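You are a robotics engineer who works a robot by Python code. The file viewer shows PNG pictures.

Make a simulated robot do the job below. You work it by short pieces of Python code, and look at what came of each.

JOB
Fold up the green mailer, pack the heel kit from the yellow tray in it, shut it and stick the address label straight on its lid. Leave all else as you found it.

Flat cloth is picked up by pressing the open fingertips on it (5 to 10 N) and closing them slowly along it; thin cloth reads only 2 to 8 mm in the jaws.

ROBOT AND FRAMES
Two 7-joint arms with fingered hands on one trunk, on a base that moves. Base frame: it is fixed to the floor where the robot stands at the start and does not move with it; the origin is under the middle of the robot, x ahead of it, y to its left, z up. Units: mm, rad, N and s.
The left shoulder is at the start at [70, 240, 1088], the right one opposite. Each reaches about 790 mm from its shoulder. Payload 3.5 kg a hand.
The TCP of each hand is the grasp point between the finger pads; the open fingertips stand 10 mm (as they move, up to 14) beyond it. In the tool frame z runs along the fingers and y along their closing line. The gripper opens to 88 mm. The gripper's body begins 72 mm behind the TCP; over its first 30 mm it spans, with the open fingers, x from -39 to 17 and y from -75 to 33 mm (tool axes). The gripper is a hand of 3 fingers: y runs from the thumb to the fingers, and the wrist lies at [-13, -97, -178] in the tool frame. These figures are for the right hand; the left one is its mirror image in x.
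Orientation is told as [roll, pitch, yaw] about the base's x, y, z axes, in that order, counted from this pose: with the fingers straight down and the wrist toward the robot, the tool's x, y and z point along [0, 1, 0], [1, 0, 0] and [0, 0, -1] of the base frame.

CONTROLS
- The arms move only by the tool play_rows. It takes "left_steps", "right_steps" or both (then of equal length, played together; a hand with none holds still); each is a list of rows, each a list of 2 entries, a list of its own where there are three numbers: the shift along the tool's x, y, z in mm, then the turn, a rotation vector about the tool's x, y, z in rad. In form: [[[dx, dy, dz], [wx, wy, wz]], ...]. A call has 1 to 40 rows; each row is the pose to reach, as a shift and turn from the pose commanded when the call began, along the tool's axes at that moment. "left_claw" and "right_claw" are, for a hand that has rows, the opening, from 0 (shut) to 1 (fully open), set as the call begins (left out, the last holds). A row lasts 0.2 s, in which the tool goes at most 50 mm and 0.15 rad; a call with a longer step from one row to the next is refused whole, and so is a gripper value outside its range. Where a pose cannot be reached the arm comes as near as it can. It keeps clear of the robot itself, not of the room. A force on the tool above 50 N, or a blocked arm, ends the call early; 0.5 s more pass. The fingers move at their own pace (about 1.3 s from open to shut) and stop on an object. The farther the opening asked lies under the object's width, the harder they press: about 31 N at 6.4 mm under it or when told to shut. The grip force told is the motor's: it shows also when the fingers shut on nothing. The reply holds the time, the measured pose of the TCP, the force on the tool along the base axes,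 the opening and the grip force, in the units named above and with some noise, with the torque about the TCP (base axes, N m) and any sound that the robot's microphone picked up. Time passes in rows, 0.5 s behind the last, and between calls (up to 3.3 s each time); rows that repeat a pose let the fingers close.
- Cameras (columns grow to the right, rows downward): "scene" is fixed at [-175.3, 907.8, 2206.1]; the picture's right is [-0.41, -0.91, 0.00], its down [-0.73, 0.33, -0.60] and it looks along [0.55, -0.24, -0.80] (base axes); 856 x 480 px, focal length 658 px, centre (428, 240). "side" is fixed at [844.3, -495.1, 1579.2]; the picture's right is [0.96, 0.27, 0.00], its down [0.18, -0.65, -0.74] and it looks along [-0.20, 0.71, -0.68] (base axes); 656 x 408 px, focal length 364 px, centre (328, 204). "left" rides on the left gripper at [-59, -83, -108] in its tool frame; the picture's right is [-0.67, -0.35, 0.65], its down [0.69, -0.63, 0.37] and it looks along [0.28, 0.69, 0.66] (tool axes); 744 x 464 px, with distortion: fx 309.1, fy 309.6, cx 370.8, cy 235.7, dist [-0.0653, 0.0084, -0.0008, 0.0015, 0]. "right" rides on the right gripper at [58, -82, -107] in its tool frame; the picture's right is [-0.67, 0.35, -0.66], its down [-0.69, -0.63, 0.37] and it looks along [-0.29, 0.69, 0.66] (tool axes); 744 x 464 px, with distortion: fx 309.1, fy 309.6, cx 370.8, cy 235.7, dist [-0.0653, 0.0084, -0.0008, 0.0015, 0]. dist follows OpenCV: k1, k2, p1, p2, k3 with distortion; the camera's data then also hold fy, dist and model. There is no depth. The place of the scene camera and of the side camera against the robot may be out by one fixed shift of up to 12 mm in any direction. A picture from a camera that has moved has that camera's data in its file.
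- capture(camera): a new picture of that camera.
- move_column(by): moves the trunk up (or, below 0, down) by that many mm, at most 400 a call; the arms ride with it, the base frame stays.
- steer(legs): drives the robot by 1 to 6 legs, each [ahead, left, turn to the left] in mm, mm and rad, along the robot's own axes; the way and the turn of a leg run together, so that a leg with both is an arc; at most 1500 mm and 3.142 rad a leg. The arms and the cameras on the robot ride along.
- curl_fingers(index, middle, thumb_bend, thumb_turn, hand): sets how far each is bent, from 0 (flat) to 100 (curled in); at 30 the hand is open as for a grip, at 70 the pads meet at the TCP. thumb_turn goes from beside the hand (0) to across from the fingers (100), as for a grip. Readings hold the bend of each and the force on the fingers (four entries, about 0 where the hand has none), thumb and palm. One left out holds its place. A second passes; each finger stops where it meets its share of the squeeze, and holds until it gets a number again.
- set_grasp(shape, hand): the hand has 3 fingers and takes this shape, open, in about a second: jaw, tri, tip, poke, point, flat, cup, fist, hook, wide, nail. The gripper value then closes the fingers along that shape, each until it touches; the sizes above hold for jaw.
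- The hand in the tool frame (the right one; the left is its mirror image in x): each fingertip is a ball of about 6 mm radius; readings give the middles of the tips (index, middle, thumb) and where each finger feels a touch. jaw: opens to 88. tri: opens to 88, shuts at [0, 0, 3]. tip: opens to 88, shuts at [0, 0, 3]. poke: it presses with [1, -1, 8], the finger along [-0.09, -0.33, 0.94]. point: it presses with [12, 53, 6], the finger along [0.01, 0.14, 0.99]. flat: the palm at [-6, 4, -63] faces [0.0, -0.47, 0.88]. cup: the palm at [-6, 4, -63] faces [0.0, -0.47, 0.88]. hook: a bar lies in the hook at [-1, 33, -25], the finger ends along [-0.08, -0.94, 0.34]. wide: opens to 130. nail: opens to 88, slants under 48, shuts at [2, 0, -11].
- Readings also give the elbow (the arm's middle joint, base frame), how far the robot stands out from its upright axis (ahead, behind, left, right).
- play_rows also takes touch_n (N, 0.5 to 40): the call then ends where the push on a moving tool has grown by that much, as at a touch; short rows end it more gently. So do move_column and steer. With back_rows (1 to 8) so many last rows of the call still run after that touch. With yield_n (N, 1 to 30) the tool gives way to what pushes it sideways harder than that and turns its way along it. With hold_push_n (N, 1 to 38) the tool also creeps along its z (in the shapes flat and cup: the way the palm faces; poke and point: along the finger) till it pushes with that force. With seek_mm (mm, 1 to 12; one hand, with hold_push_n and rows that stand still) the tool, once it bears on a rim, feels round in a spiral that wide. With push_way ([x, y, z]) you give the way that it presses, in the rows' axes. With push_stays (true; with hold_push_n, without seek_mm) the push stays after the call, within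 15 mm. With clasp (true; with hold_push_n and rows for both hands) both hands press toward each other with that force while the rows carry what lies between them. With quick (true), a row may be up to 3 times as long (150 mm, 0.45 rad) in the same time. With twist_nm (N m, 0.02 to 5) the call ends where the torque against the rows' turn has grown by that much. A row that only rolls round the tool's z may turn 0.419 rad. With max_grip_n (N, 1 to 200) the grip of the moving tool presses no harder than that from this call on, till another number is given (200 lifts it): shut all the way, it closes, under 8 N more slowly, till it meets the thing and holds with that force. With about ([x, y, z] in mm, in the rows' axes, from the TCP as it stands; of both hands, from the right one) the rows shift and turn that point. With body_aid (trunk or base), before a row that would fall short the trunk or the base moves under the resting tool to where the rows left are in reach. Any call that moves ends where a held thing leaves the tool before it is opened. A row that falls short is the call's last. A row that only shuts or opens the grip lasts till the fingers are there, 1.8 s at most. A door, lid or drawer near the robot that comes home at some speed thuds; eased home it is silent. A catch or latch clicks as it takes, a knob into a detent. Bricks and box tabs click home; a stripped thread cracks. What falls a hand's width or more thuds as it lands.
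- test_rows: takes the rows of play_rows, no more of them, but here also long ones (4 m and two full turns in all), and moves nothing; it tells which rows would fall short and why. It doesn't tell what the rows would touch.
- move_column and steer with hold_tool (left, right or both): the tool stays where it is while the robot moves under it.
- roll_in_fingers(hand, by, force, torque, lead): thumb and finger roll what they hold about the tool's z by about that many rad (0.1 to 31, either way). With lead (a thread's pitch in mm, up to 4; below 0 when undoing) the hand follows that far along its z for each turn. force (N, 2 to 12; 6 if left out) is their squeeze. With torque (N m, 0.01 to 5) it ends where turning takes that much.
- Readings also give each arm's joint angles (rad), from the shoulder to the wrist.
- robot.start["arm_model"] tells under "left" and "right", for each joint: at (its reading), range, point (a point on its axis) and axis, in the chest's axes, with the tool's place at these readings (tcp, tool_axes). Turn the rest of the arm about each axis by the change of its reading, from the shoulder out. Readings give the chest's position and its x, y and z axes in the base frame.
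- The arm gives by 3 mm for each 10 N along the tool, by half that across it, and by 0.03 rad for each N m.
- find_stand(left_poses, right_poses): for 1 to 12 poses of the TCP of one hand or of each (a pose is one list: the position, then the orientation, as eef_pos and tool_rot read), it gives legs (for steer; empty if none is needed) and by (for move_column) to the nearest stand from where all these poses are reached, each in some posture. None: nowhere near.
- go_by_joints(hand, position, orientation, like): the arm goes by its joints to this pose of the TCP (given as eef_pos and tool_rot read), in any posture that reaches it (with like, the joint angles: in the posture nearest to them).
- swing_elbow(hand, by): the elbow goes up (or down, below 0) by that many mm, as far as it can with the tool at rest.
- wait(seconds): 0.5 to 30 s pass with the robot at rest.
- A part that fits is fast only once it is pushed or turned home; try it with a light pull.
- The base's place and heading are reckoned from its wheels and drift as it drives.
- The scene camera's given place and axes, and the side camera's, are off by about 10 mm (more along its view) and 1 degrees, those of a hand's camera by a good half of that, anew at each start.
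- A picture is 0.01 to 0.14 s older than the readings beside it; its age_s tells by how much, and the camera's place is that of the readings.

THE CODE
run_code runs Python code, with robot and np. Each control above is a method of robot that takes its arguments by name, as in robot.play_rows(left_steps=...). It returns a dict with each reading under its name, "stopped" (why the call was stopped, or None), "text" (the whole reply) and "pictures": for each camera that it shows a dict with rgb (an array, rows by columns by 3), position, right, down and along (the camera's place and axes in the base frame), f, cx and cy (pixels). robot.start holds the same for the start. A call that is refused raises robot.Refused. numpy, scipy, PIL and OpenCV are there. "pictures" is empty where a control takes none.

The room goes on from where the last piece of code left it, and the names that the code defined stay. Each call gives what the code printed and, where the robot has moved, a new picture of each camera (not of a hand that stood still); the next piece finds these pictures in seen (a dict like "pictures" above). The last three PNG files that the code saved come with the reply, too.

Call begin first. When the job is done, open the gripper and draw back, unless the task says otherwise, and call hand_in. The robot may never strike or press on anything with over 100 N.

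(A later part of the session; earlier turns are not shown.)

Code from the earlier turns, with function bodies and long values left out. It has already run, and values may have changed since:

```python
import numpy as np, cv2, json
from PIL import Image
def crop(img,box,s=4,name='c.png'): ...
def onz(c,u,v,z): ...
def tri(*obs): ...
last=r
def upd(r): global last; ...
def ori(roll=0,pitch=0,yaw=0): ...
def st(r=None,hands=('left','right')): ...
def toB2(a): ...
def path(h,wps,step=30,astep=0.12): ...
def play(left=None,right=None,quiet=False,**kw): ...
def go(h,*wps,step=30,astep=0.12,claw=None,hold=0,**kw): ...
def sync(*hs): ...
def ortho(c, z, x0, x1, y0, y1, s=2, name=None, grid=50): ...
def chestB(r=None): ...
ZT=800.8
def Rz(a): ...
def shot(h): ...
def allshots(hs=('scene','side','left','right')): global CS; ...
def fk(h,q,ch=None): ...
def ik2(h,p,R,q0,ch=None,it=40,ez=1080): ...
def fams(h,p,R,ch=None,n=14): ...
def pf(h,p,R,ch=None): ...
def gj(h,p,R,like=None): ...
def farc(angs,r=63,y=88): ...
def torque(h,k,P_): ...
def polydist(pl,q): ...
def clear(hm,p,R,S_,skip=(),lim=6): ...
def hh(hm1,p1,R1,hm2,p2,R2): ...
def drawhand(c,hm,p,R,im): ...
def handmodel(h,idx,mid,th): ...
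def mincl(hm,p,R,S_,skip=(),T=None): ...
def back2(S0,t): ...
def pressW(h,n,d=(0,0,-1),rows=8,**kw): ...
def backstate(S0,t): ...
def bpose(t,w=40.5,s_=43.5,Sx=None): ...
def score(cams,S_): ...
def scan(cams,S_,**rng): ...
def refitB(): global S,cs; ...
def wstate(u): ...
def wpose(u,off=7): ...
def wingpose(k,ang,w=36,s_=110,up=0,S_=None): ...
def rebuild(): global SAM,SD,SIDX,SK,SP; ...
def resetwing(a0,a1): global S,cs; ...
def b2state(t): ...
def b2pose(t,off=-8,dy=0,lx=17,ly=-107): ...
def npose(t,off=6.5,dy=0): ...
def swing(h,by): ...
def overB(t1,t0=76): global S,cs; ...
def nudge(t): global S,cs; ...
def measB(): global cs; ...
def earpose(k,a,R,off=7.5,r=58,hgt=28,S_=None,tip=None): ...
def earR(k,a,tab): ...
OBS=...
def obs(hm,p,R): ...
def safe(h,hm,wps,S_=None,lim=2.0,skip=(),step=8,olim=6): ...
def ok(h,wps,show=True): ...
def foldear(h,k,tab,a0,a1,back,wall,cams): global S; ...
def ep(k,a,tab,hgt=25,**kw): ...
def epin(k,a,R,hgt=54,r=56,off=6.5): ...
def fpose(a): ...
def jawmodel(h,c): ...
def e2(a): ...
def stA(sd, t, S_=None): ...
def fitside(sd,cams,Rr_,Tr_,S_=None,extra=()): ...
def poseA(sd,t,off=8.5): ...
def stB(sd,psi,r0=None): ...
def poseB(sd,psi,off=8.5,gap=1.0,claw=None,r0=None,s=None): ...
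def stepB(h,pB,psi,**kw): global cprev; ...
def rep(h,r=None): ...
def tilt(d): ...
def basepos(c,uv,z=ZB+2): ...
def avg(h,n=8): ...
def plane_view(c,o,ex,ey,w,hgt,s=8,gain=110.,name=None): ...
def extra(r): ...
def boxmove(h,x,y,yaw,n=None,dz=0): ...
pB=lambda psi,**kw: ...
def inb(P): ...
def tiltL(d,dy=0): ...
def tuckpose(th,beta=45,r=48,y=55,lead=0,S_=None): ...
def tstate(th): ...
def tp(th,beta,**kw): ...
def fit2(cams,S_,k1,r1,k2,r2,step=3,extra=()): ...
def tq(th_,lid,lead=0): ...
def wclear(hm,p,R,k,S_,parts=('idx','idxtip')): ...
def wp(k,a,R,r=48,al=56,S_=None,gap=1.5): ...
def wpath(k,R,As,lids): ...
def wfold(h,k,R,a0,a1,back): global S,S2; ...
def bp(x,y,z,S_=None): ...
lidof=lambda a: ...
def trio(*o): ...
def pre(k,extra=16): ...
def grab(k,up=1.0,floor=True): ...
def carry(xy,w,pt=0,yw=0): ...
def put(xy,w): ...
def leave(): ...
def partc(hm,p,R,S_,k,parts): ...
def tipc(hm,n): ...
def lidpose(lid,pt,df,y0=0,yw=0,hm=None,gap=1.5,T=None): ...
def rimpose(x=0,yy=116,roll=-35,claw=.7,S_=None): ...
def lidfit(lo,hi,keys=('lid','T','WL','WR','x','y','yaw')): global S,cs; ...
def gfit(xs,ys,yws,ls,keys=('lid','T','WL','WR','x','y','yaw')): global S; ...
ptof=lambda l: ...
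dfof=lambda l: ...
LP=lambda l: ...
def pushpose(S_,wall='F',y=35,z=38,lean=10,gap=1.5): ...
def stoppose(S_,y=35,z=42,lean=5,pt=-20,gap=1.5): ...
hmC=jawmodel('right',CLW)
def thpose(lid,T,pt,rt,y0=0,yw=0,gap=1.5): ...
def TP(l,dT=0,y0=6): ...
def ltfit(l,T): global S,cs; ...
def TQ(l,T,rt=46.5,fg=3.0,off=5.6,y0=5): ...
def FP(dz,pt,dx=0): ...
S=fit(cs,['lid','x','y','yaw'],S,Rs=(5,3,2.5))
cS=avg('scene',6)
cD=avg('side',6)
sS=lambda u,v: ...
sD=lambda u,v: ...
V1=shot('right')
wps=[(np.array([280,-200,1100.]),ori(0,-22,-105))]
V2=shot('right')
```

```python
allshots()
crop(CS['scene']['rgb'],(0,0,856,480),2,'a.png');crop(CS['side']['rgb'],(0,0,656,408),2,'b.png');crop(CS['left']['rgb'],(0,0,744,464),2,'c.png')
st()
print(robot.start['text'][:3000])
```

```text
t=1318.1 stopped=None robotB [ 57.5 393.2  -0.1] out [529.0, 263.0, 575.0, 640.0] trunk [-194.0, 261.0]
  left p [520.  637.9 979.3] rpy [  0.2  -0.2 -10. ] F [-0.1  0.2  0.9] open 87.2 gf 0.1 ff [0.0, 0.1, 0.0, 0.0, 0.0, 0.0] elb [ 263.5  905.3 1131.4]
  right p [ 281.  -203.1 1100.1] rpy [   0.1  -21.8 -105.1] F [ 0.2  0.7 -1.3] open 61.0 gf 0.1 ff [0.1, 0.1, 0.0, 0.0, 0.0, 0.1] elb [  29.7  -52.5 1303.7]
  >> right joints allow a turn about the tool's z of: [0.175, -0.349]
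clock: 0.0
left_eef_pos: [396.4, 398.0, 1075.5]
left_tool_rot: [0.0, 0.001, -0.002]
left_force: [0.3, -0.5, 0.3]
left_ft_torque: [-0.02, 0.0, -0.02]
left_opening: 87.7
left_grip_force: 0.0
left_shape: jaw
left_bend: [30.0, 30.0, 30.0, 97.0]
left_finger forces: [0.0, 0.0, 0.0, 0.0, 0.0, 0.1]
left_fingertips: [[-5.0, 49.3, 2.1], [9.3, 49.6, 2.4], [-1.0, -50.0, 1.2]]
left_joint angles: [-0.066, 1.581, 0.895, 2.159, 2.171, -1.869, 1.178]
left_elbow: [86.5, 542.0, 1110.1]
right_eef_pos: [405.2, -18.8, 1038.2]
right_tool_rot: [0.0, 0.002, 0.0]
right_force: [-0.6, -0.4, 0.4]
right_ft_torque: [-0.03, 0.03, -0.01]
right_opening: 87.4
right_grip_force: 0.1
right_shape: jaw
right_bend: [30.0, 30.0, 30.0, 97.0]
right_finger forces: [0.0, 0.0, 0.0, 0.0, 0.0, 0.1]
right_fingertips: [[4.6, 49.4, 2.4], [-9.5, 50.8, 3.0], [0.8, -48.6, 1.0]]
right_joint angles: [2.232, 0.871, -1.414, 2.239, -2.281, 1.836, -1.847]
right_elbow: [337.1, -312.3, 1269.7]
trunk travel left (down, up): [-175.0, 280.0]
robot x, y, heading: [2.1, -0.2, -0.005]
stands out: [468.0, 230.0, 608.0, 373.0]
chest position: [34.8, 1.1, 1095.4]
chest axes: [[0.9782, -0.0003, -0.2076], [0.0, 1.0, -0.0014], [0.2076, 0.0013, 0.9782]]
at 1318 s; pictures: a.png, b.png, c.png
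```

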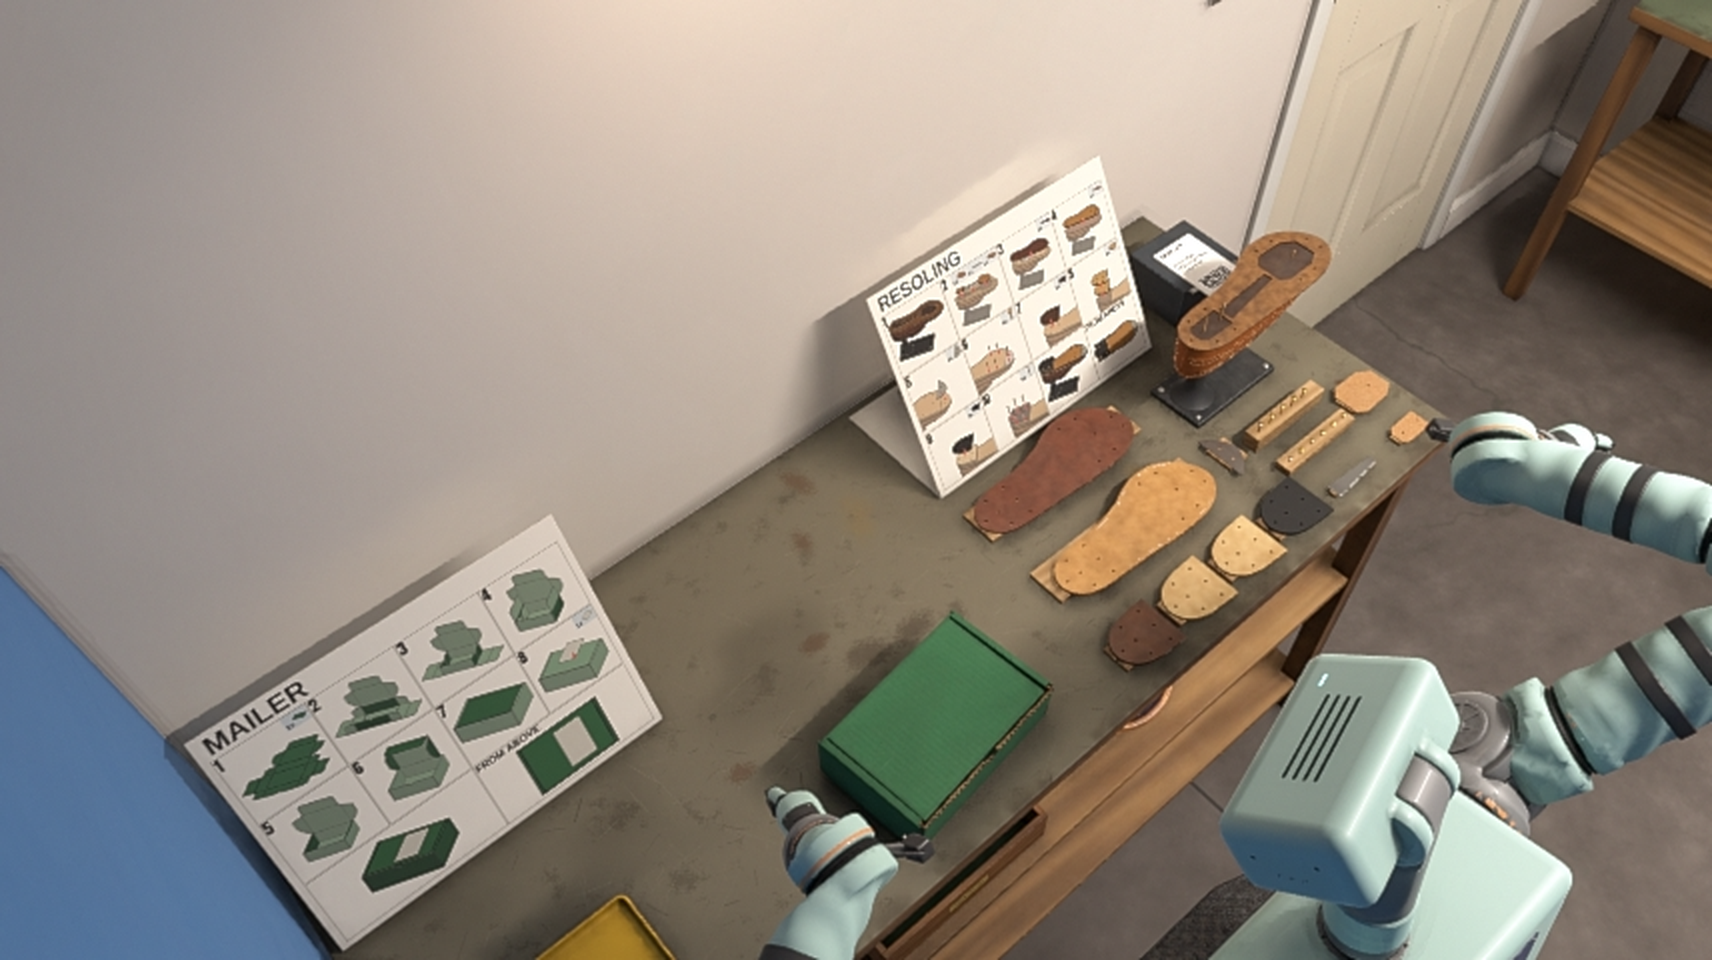

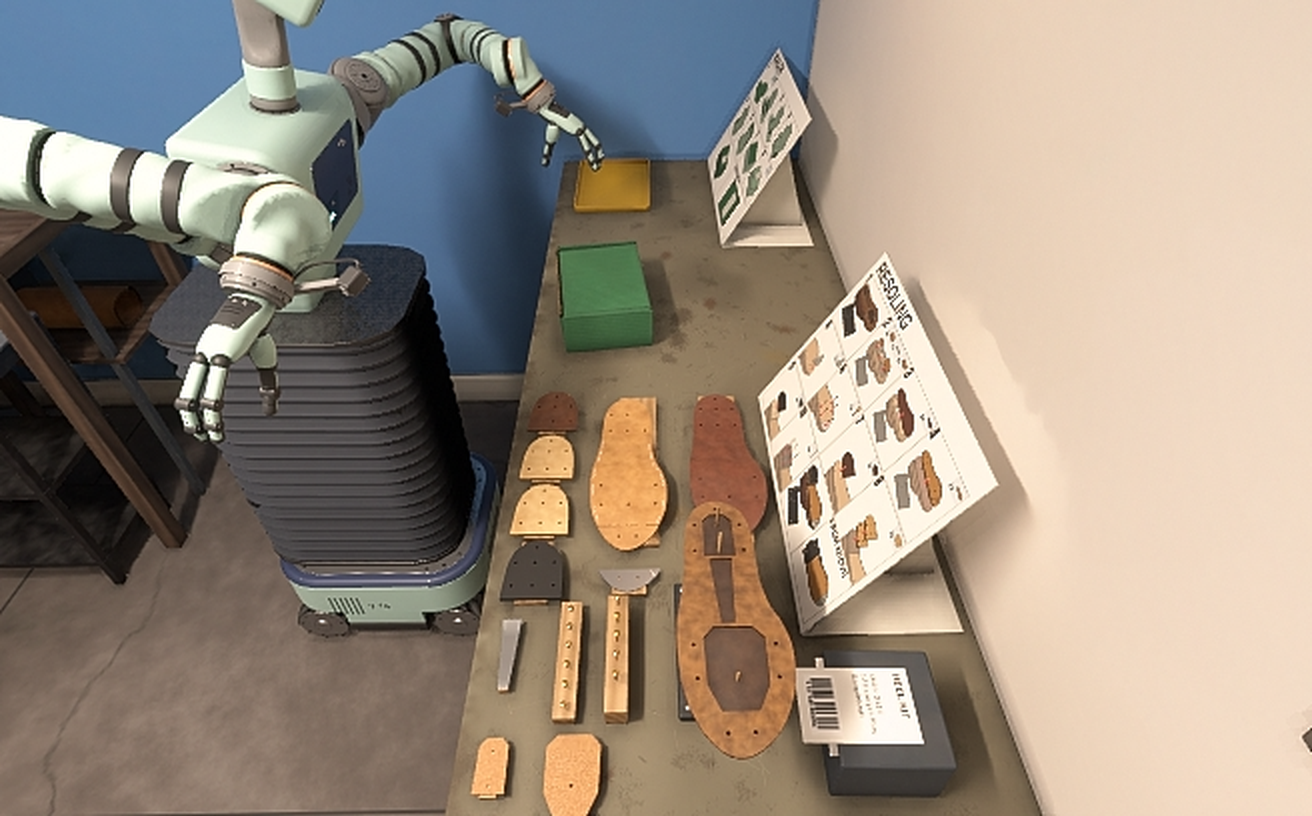

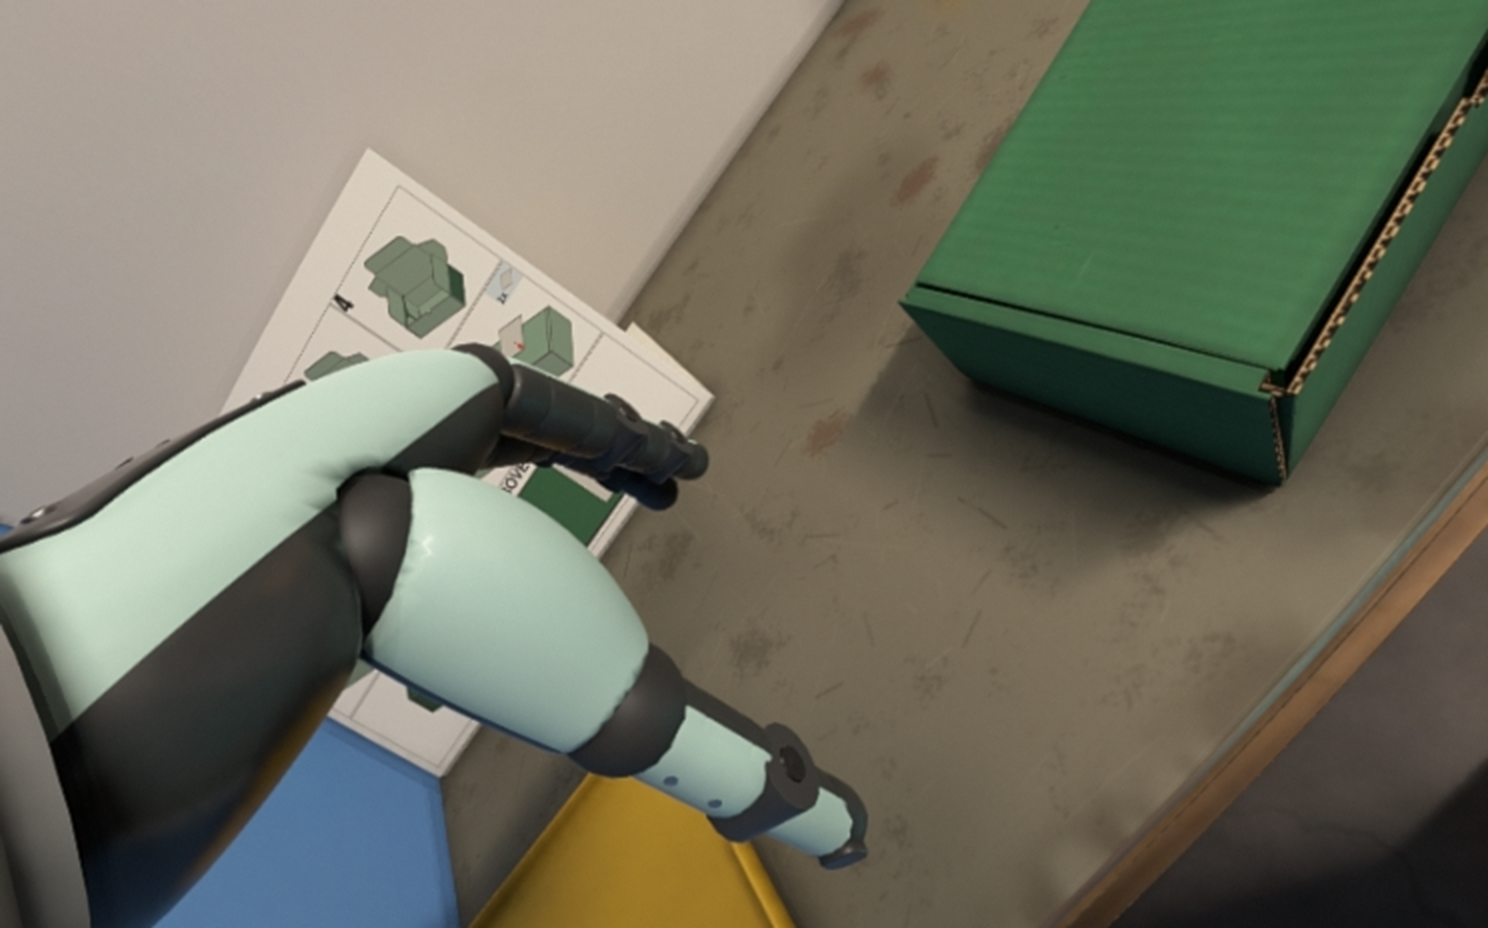

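```python
cp,cA=chestB();rb=toB2(last['robot x, y, heading']);print(cp,cA,rb)
def chest_at(x,y,hd,dz=0):
    Rr=Rz(hd-rb[2]);return Rr@(cp-[rb[0],rb[1],0])+[x,y,dz],Rr@cA
def pinchR(az,dn,thumb_up):
    z=np.array([np.cos(np.radians(az))*np.cos(np.radians(dn)),np.sin(np.radians(az))*np.cos(np.radians(dn)),-np.sin(np.radians(dn))])
    y=np.array([0,0,-1. if thumb_up else 1.]);y-=z*(y@z);y/=np.linalg.norm(y);return np.c_[np.cross(y,z),y,z]
print(Rz(90))
for tu in (True,False):
  for stand in [(380,-820,45),(300,-800,30),(500,-950,70),(200,-700,10)]:
    print('thumb up',tu,stand)
    for h in ('right','left'): pf(h,np.array([829,-415,877.]),pinchR(80,0,tu),chest_at(*stand))
```

```text
[  83.1  391.  1114.7] [[ 1.  -0.   0.2]
 [ 0.   1.   0. ]
 [-0.2  0.   1. ]] [ 57.5 393.2  -0.1]
[[ 0. -1.  0.]
 [ 1.  0.  0.]
 [ 0.  0.  1.]]
thumb up True (380, -820, 45)
right [ 829. -415.  877.] [100.  90.   0.]
     [1.44, 0.84, -1.54, 1.8, 0.61, -0.78, -1.63] 0.72 [ 892.7 -833.8 1077.4]
left [ 829. -415.  877.] [100.  90.   0.]
     [1.68, -0.03, -1.62, 0.89, 1.39, -1.93, -0.5] 0.37 [ 556.5 -497.2 1068.6]
     [1.92, -0.1, -2.07, 0.88, -2.36, 1.63, 1.66] 0.31 [ 571.  -525.7 1117.7]
     [1.38, -0.1, -1.06, 0.88, 2.5, 2.13, 0.99] 0.3 [ 536.9 -508.5  998.4]
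thumb up True (300, -800, 30)
right [ 829. -415.  877.] [100.  90.   0.]
     [1.79, 0.5, -1.97, 1.32, 0.52, -0.18, -1.59] 0.6 [ 762.1 -824.9 1134.7]
     [1.52, 0.55, -1.53, 1.32, -2.28, 0.43, 0.52] 0.59 [ 771.6 -858.6 1069.3]
     [1.88, 0.45, -2.14, 1.31, -0.16, -0.16, -0.77] 0.43 [ 751.  -807.5 1156.1]
     [1.91, 0.42, -2.2, 1.31, 2.66, 0.17, 2.58] 0.2 [ 746.  -800.6 1163. ]
left [ 829. -415.  877.] [100.  90.   0.]
     [1.63, 0.04, -1.59, 0.66, 1.39, -1.89, -0.57] 0.45 [ 549.4 -509.7 1060.9]
     [1.81, -0.01, -2.09, 0.65, -2.33, 1.67, 1.56] 0.4 [ 557.5 -529.3 1094.3]
     [1.36, -0.08, -0.73, 0.65, 2.3, 2.04, 0.98] 0.32 [ 532.  -527.5 1000.4]
thumb up True (500, -950, 70)
right [ 829. -415.  877.] [100.  90.   0.]
     [1.38, 0.91, -1.5, 1.88, 0.65, -1.2, -1.23] 0.64 [ 987.7 -766.7 1072.9]
left [ 829. -415.  877.] [100.  90.   0.]
     [1.68, -0.1, -1.6, 0.86, 1.1, -1.55, -0.91] 0.3 [ 537.9 -599.8 1064.2]
     [1.92, -0.16, -2.02, 0.85, -2.42, 1.32, 1.58] 0.24 [ 559.8 -617.6 1111.6]
     [1.37, -0.19, -1.01, 0.85, 2.63, 1.69, 0.94] 0.21 [ 525.5 -622.3  993.1]
thumb up True (200, -700, 10)
right [ 829. -415.  877.] [100.  90.   0.]
     [1.6, 0.06, -1.55, 0.41, -0.79, 0.7, -1.28] 0.37 [ 580.5 -773.1 1052.5]
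     [1.48, 0.01, -0.94, 0.4, 2.02, -0.84, 2.38] 0.37 [ 574.5 -773.6 1033. ]
     [1.75, -0.0, -2.33, 0.4, -2.51, -0.69, 1.92] 0.24 [ 576.2 -757.9 1072.9]
left [ 829. -415.  877.] [100.  90.   0.]
thumb up False (380, -820, 45)
right [ 829. -415.  877.] [ 80. -90.   0.]
     [1.33, 0.5, -1.98, 1.19, 1.26, 1.9, -0.92] 0.58 [ 840.1 -777.   998.3]
     [1.44, 0.43, -2.21, 1.18, -0.36, -2.09, -2.69] 0.32 [ 831.1 -751.  1018.8]
left [ 829. -415.  877.] [ 80. -90.   0.]
thumb up False (300, -800, 30)
right [ 829. -415.  877.] [ 80. -90.   0.]
left [ 829. -415.  877.] [ 80. -90.   0.]
thumb up False (500, -950, 70)
right [ 829. -415.  877.] [ 80. -90.   0.]
     [1.27, 0.61, -1.92, 1.33, 1.33, 2.14, -1.35] 0.65 [ 929.8 -739.8  996. ]
     [1.43, 0.52, -2.21, 1.32, 0.12, -2.42, -2.71] 0.29 [ 904.6 -707.8 1025.9]
     [0.43, -0.2, 0.18, 1.31, -0.65, 0.85, 0.03] 0.2 [ 721.8 -861.6  826.6]
left [ 829. -415.  877.] [ 80. -90.   0.]
thumb up False (200, -700, 10)
right [ 829. -415.  877.] [ 80. -90.   0.]
left [ 829. -415.  877.] [ 80. -90.   0.]
at 1318 s; pictures: none, as the robot has not moved
```

```python
sync()
wr=[(np.array([380,-60,1100.]),ori(0,-20,-50)),(np.array([440,130,1080.]),ori(0,-10,0))]
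wl=[(np.array([500,680,1060.]),ori(0,0,-10)),(np.array([420,700,1080.]),ori(0,0,-10))]
print(ok('right',wr),ok('left',wl))
play(left=path('left',wl,30,.12),right=path('right',wr,30,.12))
print(last['right_joint angles'],last['left_joint angles'])
```

```text
right hand would fall short: row 1, 2 (row 1: joint 2, 4 at its end (1 is at the shoulder); short by 104.0 mm and 0.576 rad; another posture of the arm reaches the last pose; with body_aid the robot looks for a place from which the rows are in reach)
False True
t=1319.3 stopped=None robotB [ 57.6 393.2  -0.1] out [511.0, 263.0, 592.0, 584.0] trunk [-194.0, 261.0]
  left p [ 501.8  680.8 1058.5] rpy [ -0.3   0.1 -10.1] F [-0.4 -0.7 -0.1] open 87.2 gf 0.0 ff [0.0, 0.0, 0.1, 0.0, 0.0, 0.1] elb [ 211.9  915.1 1189.7]
  right p [ 321.6 -142.7 1100.7] rpy [ -0.6 -21.  -82.2] F [-0.3 -1.1 -0.5] open 61.0 gf 0.0 ff [0.0, 0.0, 0.0, 0.0, 0.0, 0.0] elb [  12.9  -60.7 1290.5]
  >> right hand out of reach, approached as far as the arm can: row 4 (row 4: joint 2, 4 at its end (1 is at the shoulder); short by 6.0 mm and 0.035 rad)
  >> left joints allow a turn about the tool's z of: [1.396, -1.047]
  >> right joints allow a turn about the tool's z of: [0.349, 0.0]
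[1.218, 2.56, -0.955, 2.512, 1.854, -1.95, 2.515] [1.091, 1.751, -0.522, 2.248, 1.946, -1.435, 1.182]
at 1319 s; pictures: scene, right, left, side
```

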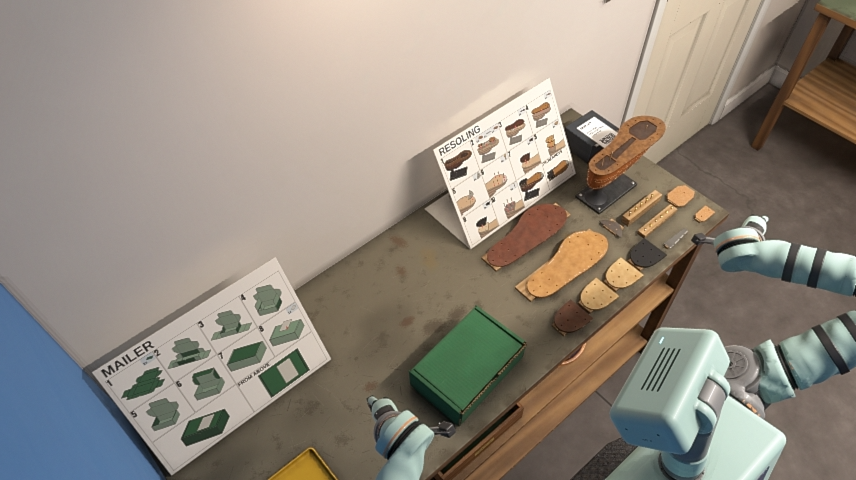

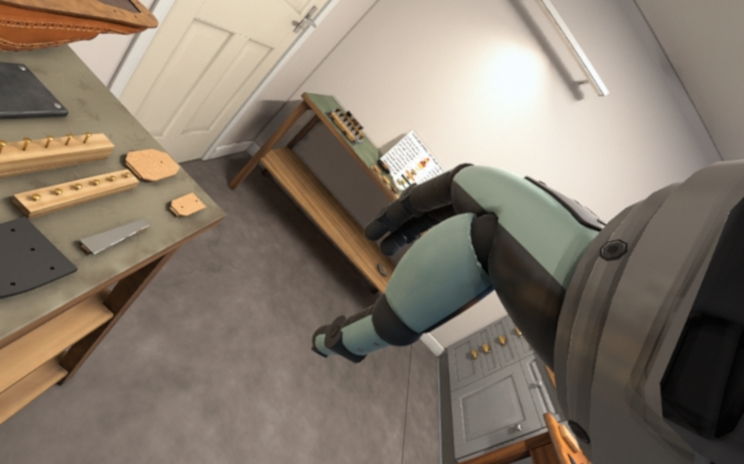

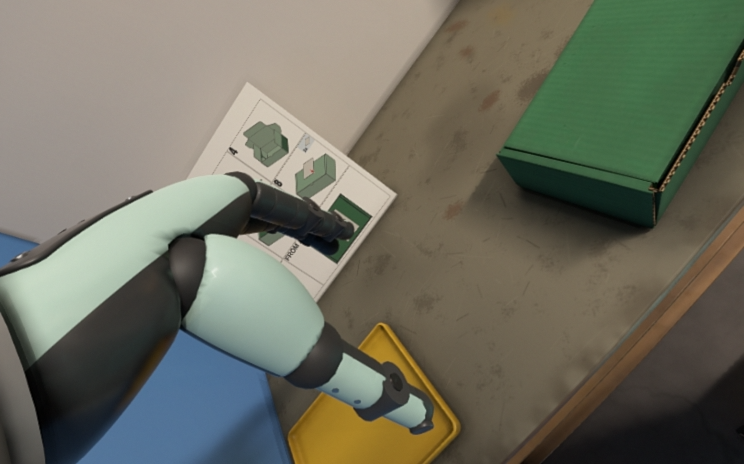

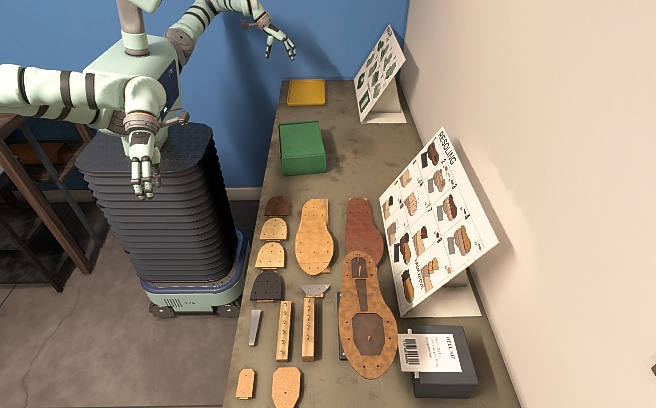

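```python
sync()
wr=[(np.array([480,-140,1110.]),ori(0,-20,-70)),(np.array([580,0,1100.]),ori(0,-15,-20)),(np.array([560,200,1090.]),ori(0,-10,15))]
g=ok('right',path('right',wr,40,.14));print(g)
if g:
    go('right',*wr)
    go('left',(np.array([500,600,1090.]),ori(0,-5,-20)))
print(last['right_joint angles'],last['left_joint angles'])
```

```text
True
t=1324.1 stopped=None robotB [ 57.5 393.2  -0.1] out [559.0, 263.0, 593.0, 549.0] trunk [-194.0, 261.0]
  right p [ 559.3  199.3 1091.4] rpy [ -0.2 -10.   15.1] F [-0.4 -0.4 -0.4] open 61.0 gf 0.1 ff [0.0, 0.1, 0.0, 0.0, 0.1, 0.0] elb [ 314.8  -90.1 1164.4]
  >> right joints allow a turn about the tool's z of: [1.92, -1.745]
t=1326.0 stopped=None robotB [ 57.6 393.2  -0.1] out [559.0, 263.0, 567.0, 549.0] trunk [-194.0, 261.0]
  left p [ 500.1  601.  1090.2] rpy [  0.1  -4.8 -20.1] F [ 0.4 -0.3  0. ] open 87.2 gf 0.1 ff [0.1, 0.0, 0.0, 0.0, 0.1, 0.0] elb [ 275.9  896.1 1174. ]
  >> left joints allow a turn about the tool's z of: [1.571, -1.222]
[1.405, 1.384, -0.709, 2.183, 1.724, -1.59, 1.389] [1.318, 1.513, -0.56, 2.3, 1.948, -1.609, 1.318]
at 1326 s; pictures: scene, right, left, side
```

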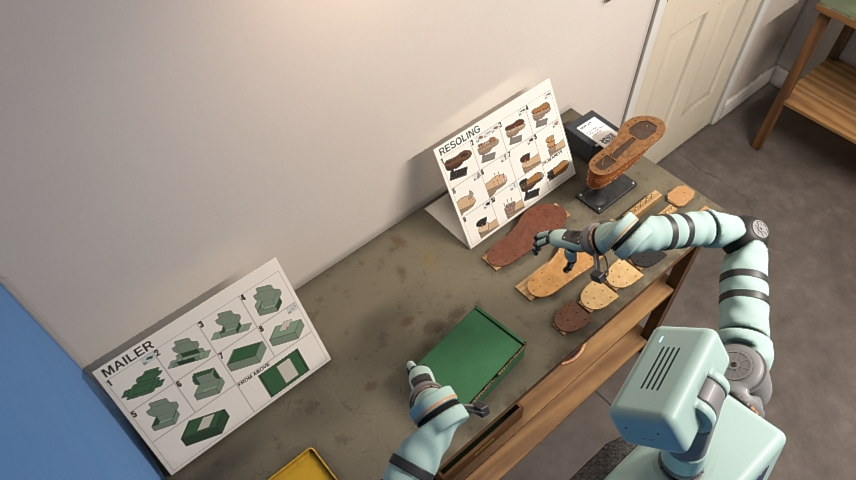

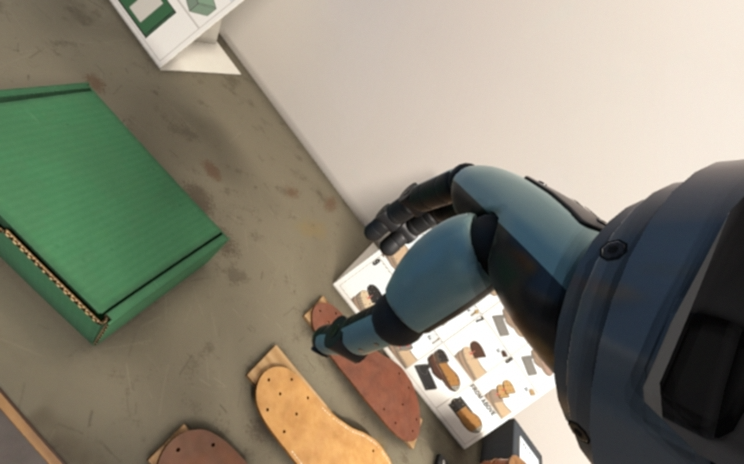

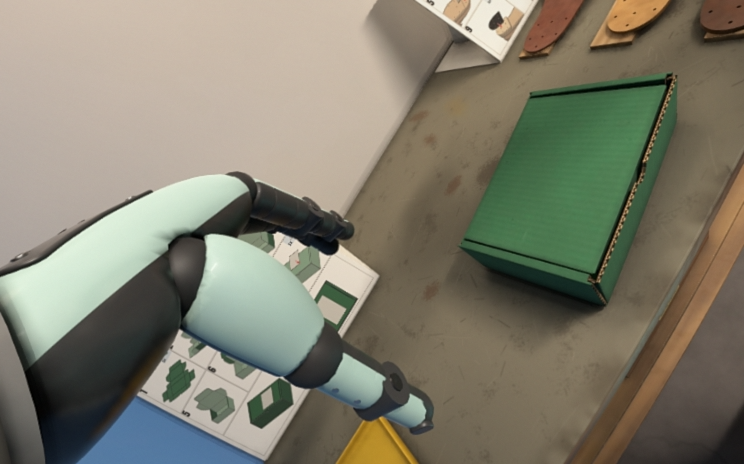

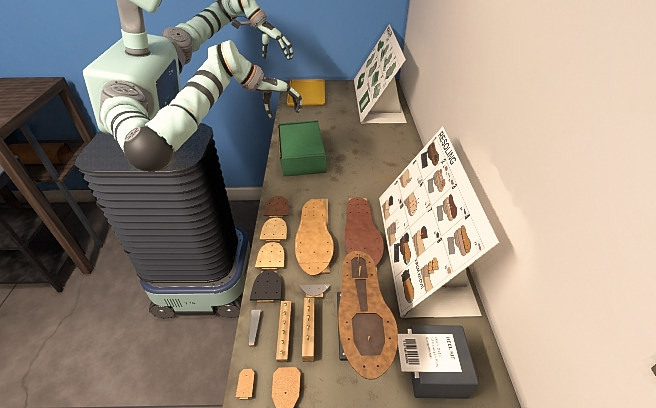

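```python
allshots();CSref=dict(CS);Sref=dict(S)
upd(robot.steer(legs=[[0,-700,0]]));sync();st()
```

```text
t=1330.2 stopped=None robotB [  57.3 -295.4    0.5] out [559.0, 263.0, 566.0, 549.0] trunk [-195.0, 260.0]
  left p [ 498.4  -83.1 1091.1] rpy [  0.2  -4.8 -19.8] F [-0.3  0.4 -0.3] open 87.2 gf 0.0 ff [0.0, 0.1, 0.1, 0.1, 0.1, 0.0] elb [ 268.4  210.4 1175.8]
  right p [ 558.8 -484.1 1089.1] rpy [ 0.  -9.9 15.4] F [-1.3 -0.   0.1] open 61.0 gf 0.1 ff [0.1, 0.1, 0.1, 0.1, 0.0, 0.0] elb [ 315.5 -773.9 1163. ]
at 1330 s; pictures: scene, right, left, side
```

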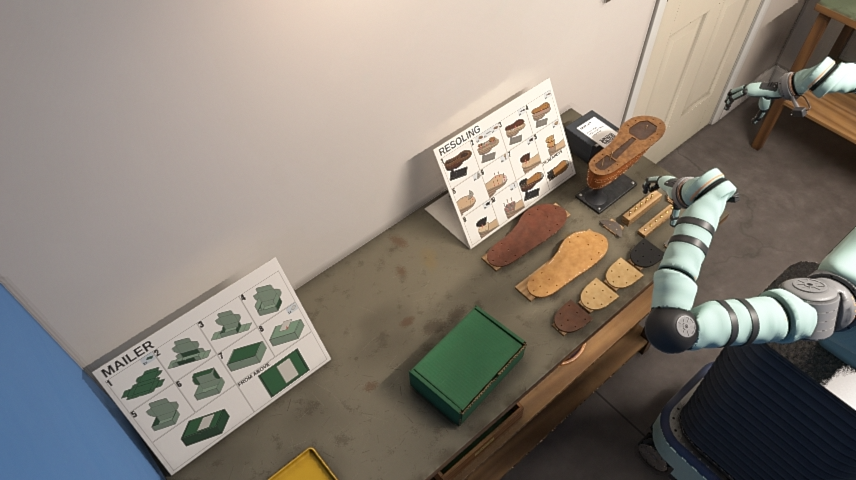

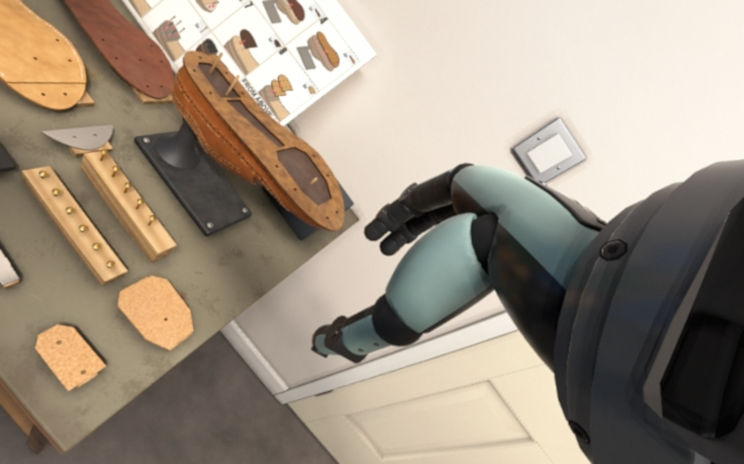

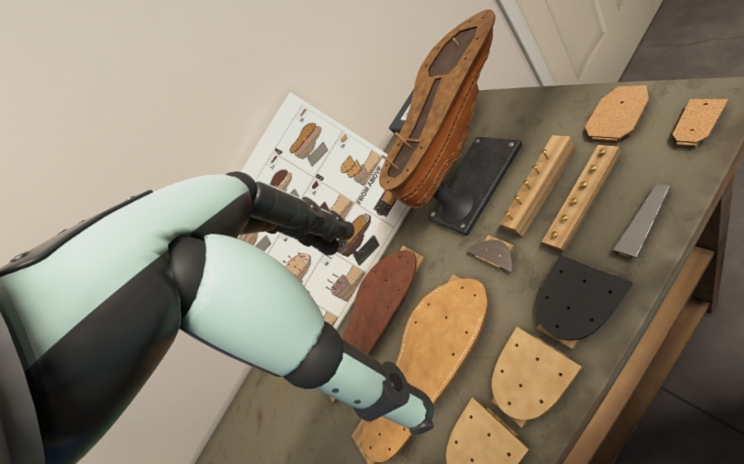

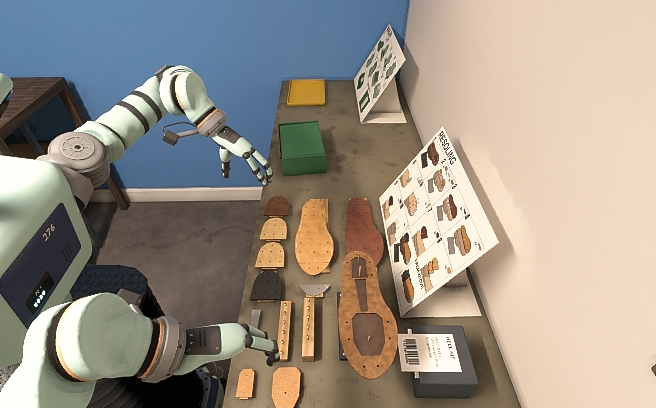

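```python
upd(robot.steer(legs=[[0,-590,0],[0,0,np.radians(44.5)]]));sync();st()
```

```text
t=1335.7 stopped=None robotB [  58.2 -869.1   44.4] out [559.0, 261.0, 566.0, 549.0] trunk [-195.0, 260.0]
  left p [ 231.1 -408.5 1090.7] rpy [ 0.2 -4.8 24.3] F [0.7 0.6 0.4] open 87.2 gf 0.0 ff [0.1, 0.0, 0.0, 0.0, 0.0, 0.1] elb [-134.6 -357.8 1171.1]
  right p [ 553.1 -655.  1089.4] rpy [  0.1 -10.1  59.5] F [-0.2  0.3  1. ] open 61.0 gf 0.0 ff [0.0, 0.0, 0.0, 0.0, 0.0, 0.0] elb [  577.8 -1033.5  1165.3]
at 1336 s; pictures: scene, right, left, side
```

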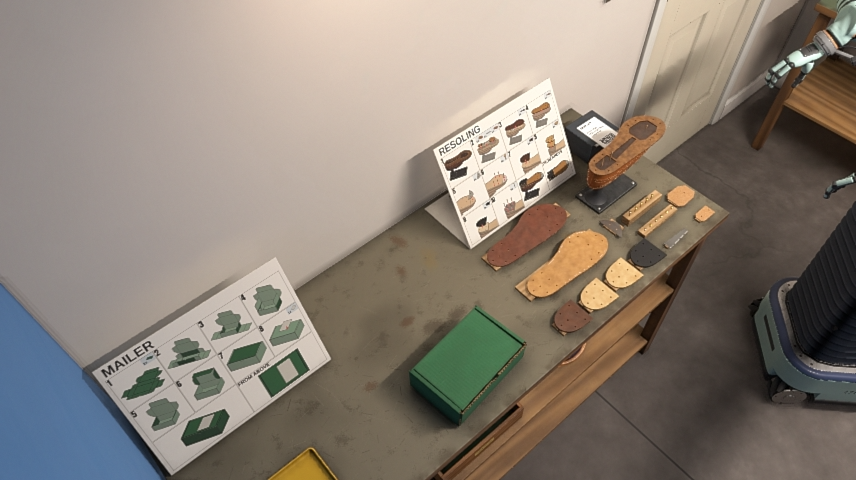

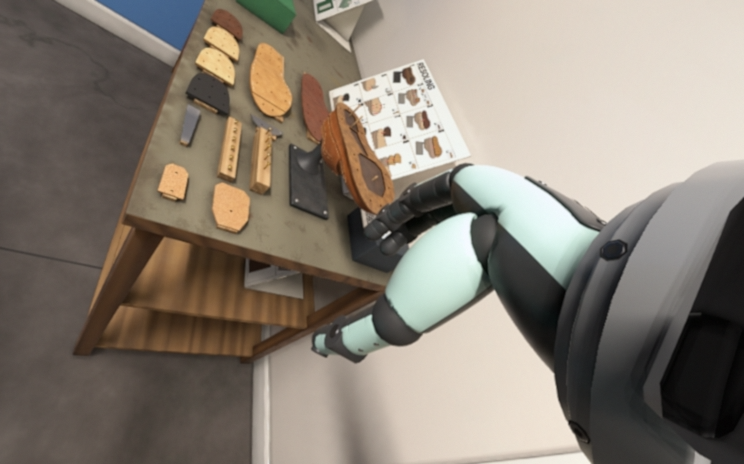

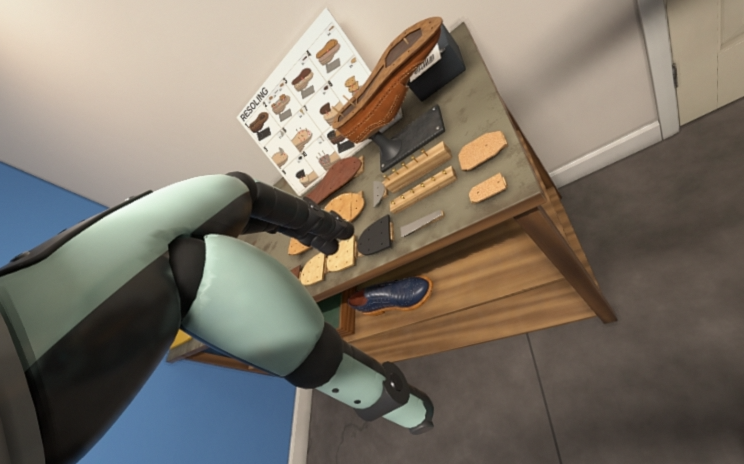

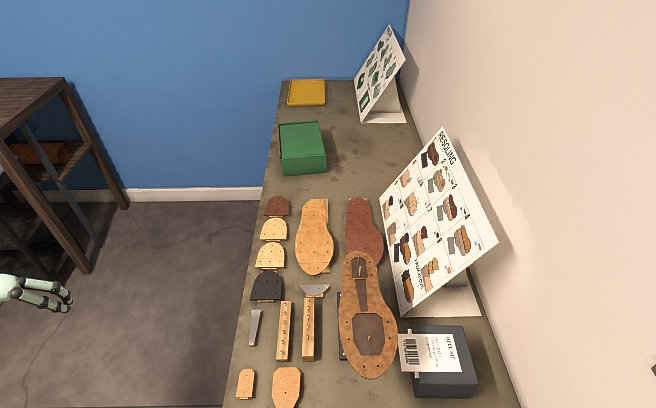

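```python
allshots()
a=ortho(CS['right'],ZT,400,1060,-560,-100,1);b=ortho(CS['left'],ZT,400,1060,-560,-100,1);c=ortho(CS['side'],ZT,400,1060,-560,-100,1)
Image.fromarray(np.hstack([a,b,c])).save('a.png')
Rp=pinchR(80,0,True)
p=np.array([540,-600,1020.])
pf('right',p,Rp)
q,e,mg,el=ik2('right',p,Rp,[1.44,.84,-1.54,1.8,.61,-.78,-1.63]);print(q,e,mg,el)
# joint-interpolated path
q0=np.array(last['right_joint angles'])
for t in np.linspace(0,1,9):
    pp,RR,P_,A=fk('right',q0+(q-q0)*t);print(pp,P_[3])
```

```text
right [ 540. -600. 1020.] [100.  90.   0.]
     [1.2, 1.38, -0.97, 2.29, -2.45, 0.95, 0.58] 0.22 [  580.5 -1047.7  1123.2]
     [1.74, 1.46, -1.61, 2.3, 0.98, -0.69, -1.84] 0.21 [  572.8 -1037.   1200.8]
[ 1.6  1.5 -1.4  2.3  1.1 -0.8 -1.9] 7.760379639472285e-12 0.2102852855008157 [  576.4 -1041.8  1179.5]
[ 553.4 -656.7 1093.2] [  580.5 -1033.9  1163.8]
[ 561.  -655.2 1076.8] [  580.2 -1034.1  1166.1]
[ 569.9 -651.6 1063.9] [  579.8 -1034.5  1168.3]
[ 577.9 -645.2 1054.3] [  579.4 -1035.2  1170.4]
[ 582.6 -636.1 1047.4] [  578.9 -1036.1  1172.4]
[ 581.9 -625.2 1041.9] [  578.3 -1037.2  1174.3]
[ 574.5 -614.2 1036.5] [  577.7 -1038.5  1176.1]
[ 560.3 -605.1 1029.6] [  577.1 -1040.1  1177.8]
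[ 540. -600. 1020.] [  576.4 -1041.8  1179.5]
at 1336 s; pictures: a.png
```

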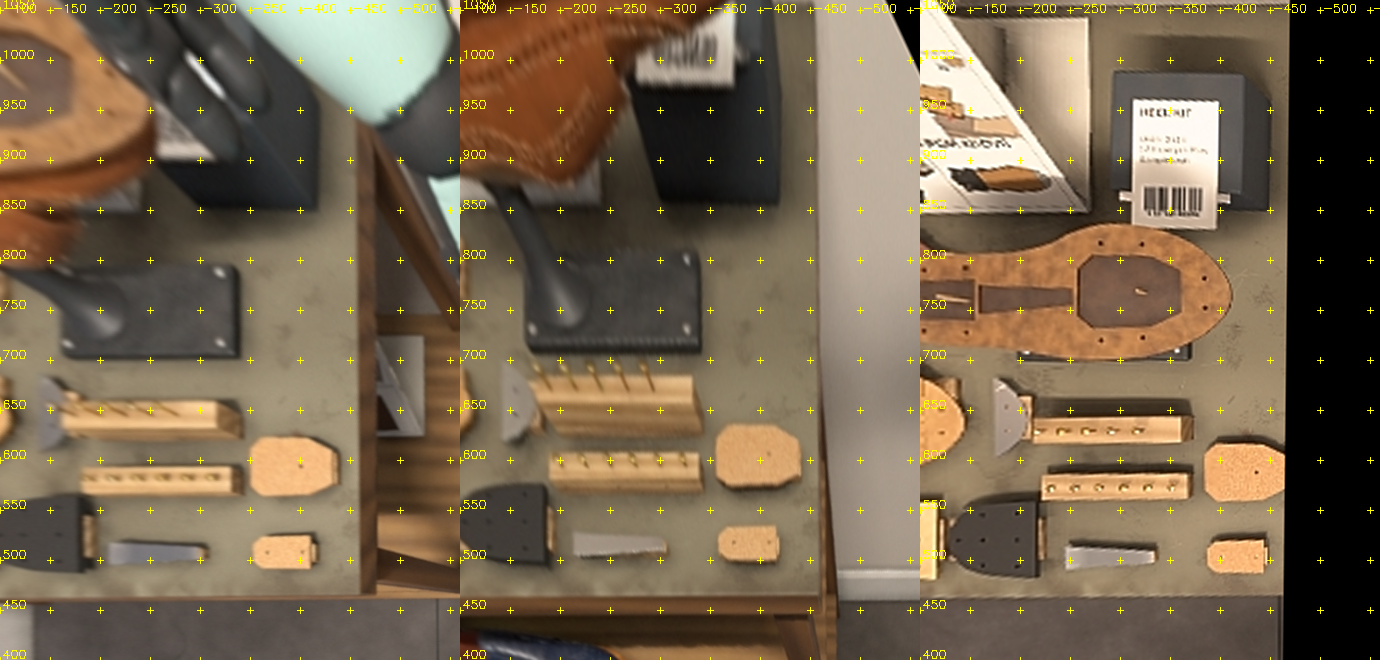

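```python
gj('right',np.array([530,-640,1040.]),Rp,like=q)
rb=toB2(last['robot x, y, heading'])
d=Rz(-rb[2])@np.array([365-rb[0],-860-rb[1],0]);print(d)
upd(robot.steer(legs=[[float(d[0]),float(d[1]),0]]));sync();st()
```

```text
t=1338.8 stopped=None robotB [  58.2 -869.1   44.3] out [511.0, 260.0, 567.0, 576.0] trunk [-195.0, 260.0]
  right p [ 530.3 -641.5 1039.9] rpy [  -3.4   89.8 -103.3] F [-0.1 -0.3  0.8] open 61.0 gf 0.0 ff [0.0, 0.0, 0.0, 0.1, 0.0, 0.0] elb [  560.3 -1089.6  1184.6]
   q [1.445, 1.62, -1.199, 2.442, 1.206, -0.798, -2.009]
[ 225.8 -207.9    0. ]
t=1340.7 stopped=None robotB [ 358.8 -856.1   44.7] out [512.0, 241.0, 563.0, 579.0] trunk [-192.0, 263.0]
  left p [ 533.8 -395.3 1090.1] rpy [ 0.3 -4.6 24.6] F [ 0.3 -0.4 -0.6] open 87.2 gf 0.1 ff [0.0, 0.1, 0.0, 0.0, 0.0, 0.0] elb [ 164.3 -346.6 1170.6]
  right p [ 834.1 -626.2 1039.6] rpy [ -62.1   89.6 -161.9] F [ 1.3 -0.4  0.2] open 61.0 gf 0.0 ff [0.1, 0.1, 0.1, 0.1, 0.0, 0.1] elb [  862.3 -1075.1  1181.7]
at 1341 s; pictures: scene, right, left, side
```

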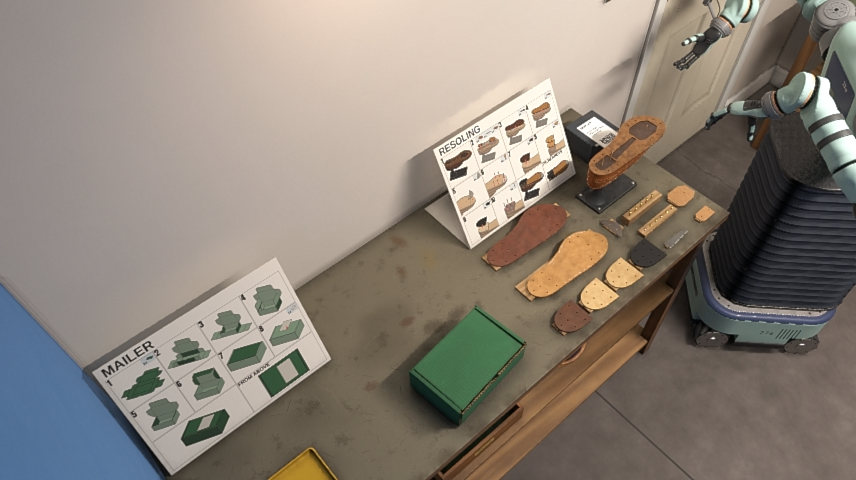

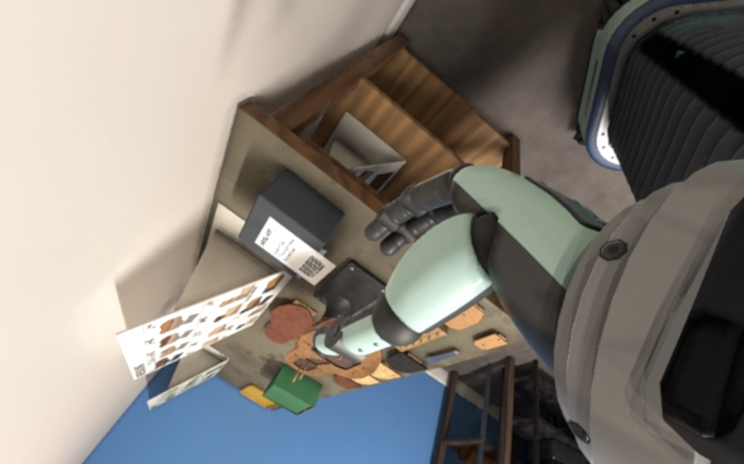

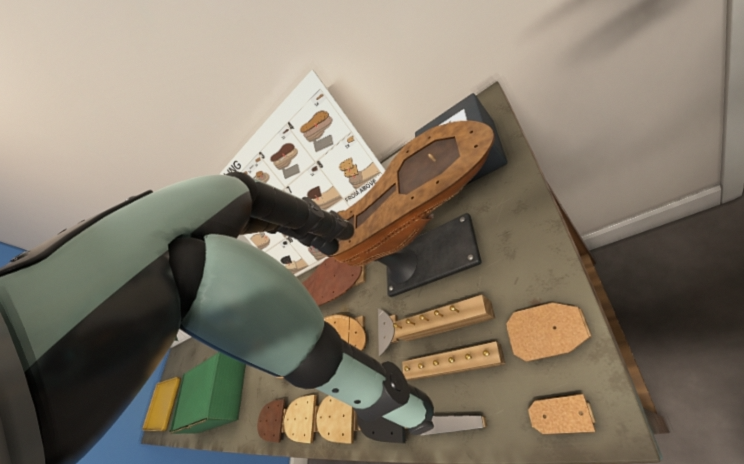

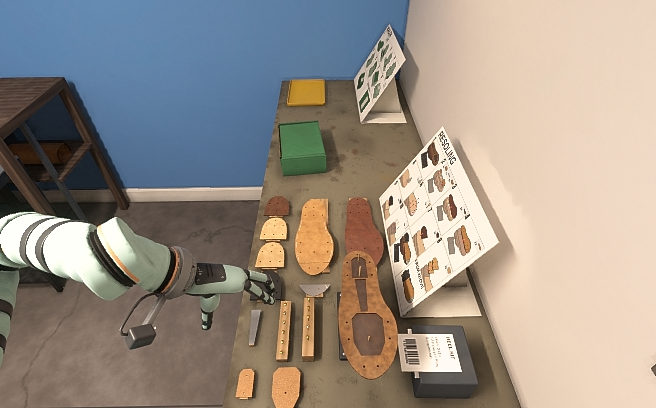

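```python
LV=[avg('right',3)]
sync()
for p in ([840,-520,1010.],[830,-520,930.],[825,-510,880.]):
    w=[(np.array(p),Rp)];assert ok('right',w);go('right',*w,hold=2);LV.append(avg('right',4))
crop(LV[1]['rgb'],(120,80,420,320),4,'a.png');crop(LV[2]['rgb'],(120,120,420,360),4,'b.png');crop(LV[3]['rgb'],(120,160,420,400),4,'c.png')
print(last['right_joint angles'])
```

```text
t=1342.3 stopped=None robotB [ 358.8 -856.1   44.7] out [589.0, 241.0, 567.0, 514.0] trunk [-192.0, 263.0]
  right p [ 835.4 -518.8 1013.1] rpy [137.3  89.9  37.8] F [ 0.6  0.3 -0.3] open 61.0 gf 0.1 ff [0.0, 0.0, 0.1, 0.0, 0.0, 0.1] elb [ 889.7 -960.  1140.7]
  >> right joints allow a turn about the tool's z of: [3.84, -3.665]
t=1343.5 stopped=None robotB [ 358.8 -856.1   44.7] out [583.0, 241.0, 567.0, 508.0] trunk [-192.0, 263.0]
  right p [ 827.2 -518.1  930.2] rpy [138.8  89.8  39.2] F [-0.1  0.2 -0.4] open 61.0 gf 0.1 ff [0.0, 0.0, 0.1, 0.0, 0.0, 0.0] elb [ 887.1 -955.2 1083.1]
  >> right joints allow a turn about the tool's z of: [0.698, -3.665]
t=1344.4 stopped=None robotB [ 358.8 -856.1   44.7] out [586.0, 241.0, 567.0, 494.0] trunk [-192.0, 263.0]
  right p [ 822.7 -509.8  881.4] rpy [140.   89.8  40.6] F [0.1 0.3 0.2] open 61.0 gf 0.1 ff [0.1, 0.0, 0.1, 0.1, 0.0, 0.1] elb [ 878.4 -947.1 1045.8]
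  >> right joints allow a turn about the tool's z of: [0.698, -3.665]
[1.178, 1.016, -1.276, 2.012, 0.66, -0.853, -1.845]
at 1344 s; pictures: scene, right, left, side, a.png, b.png, c.png
```

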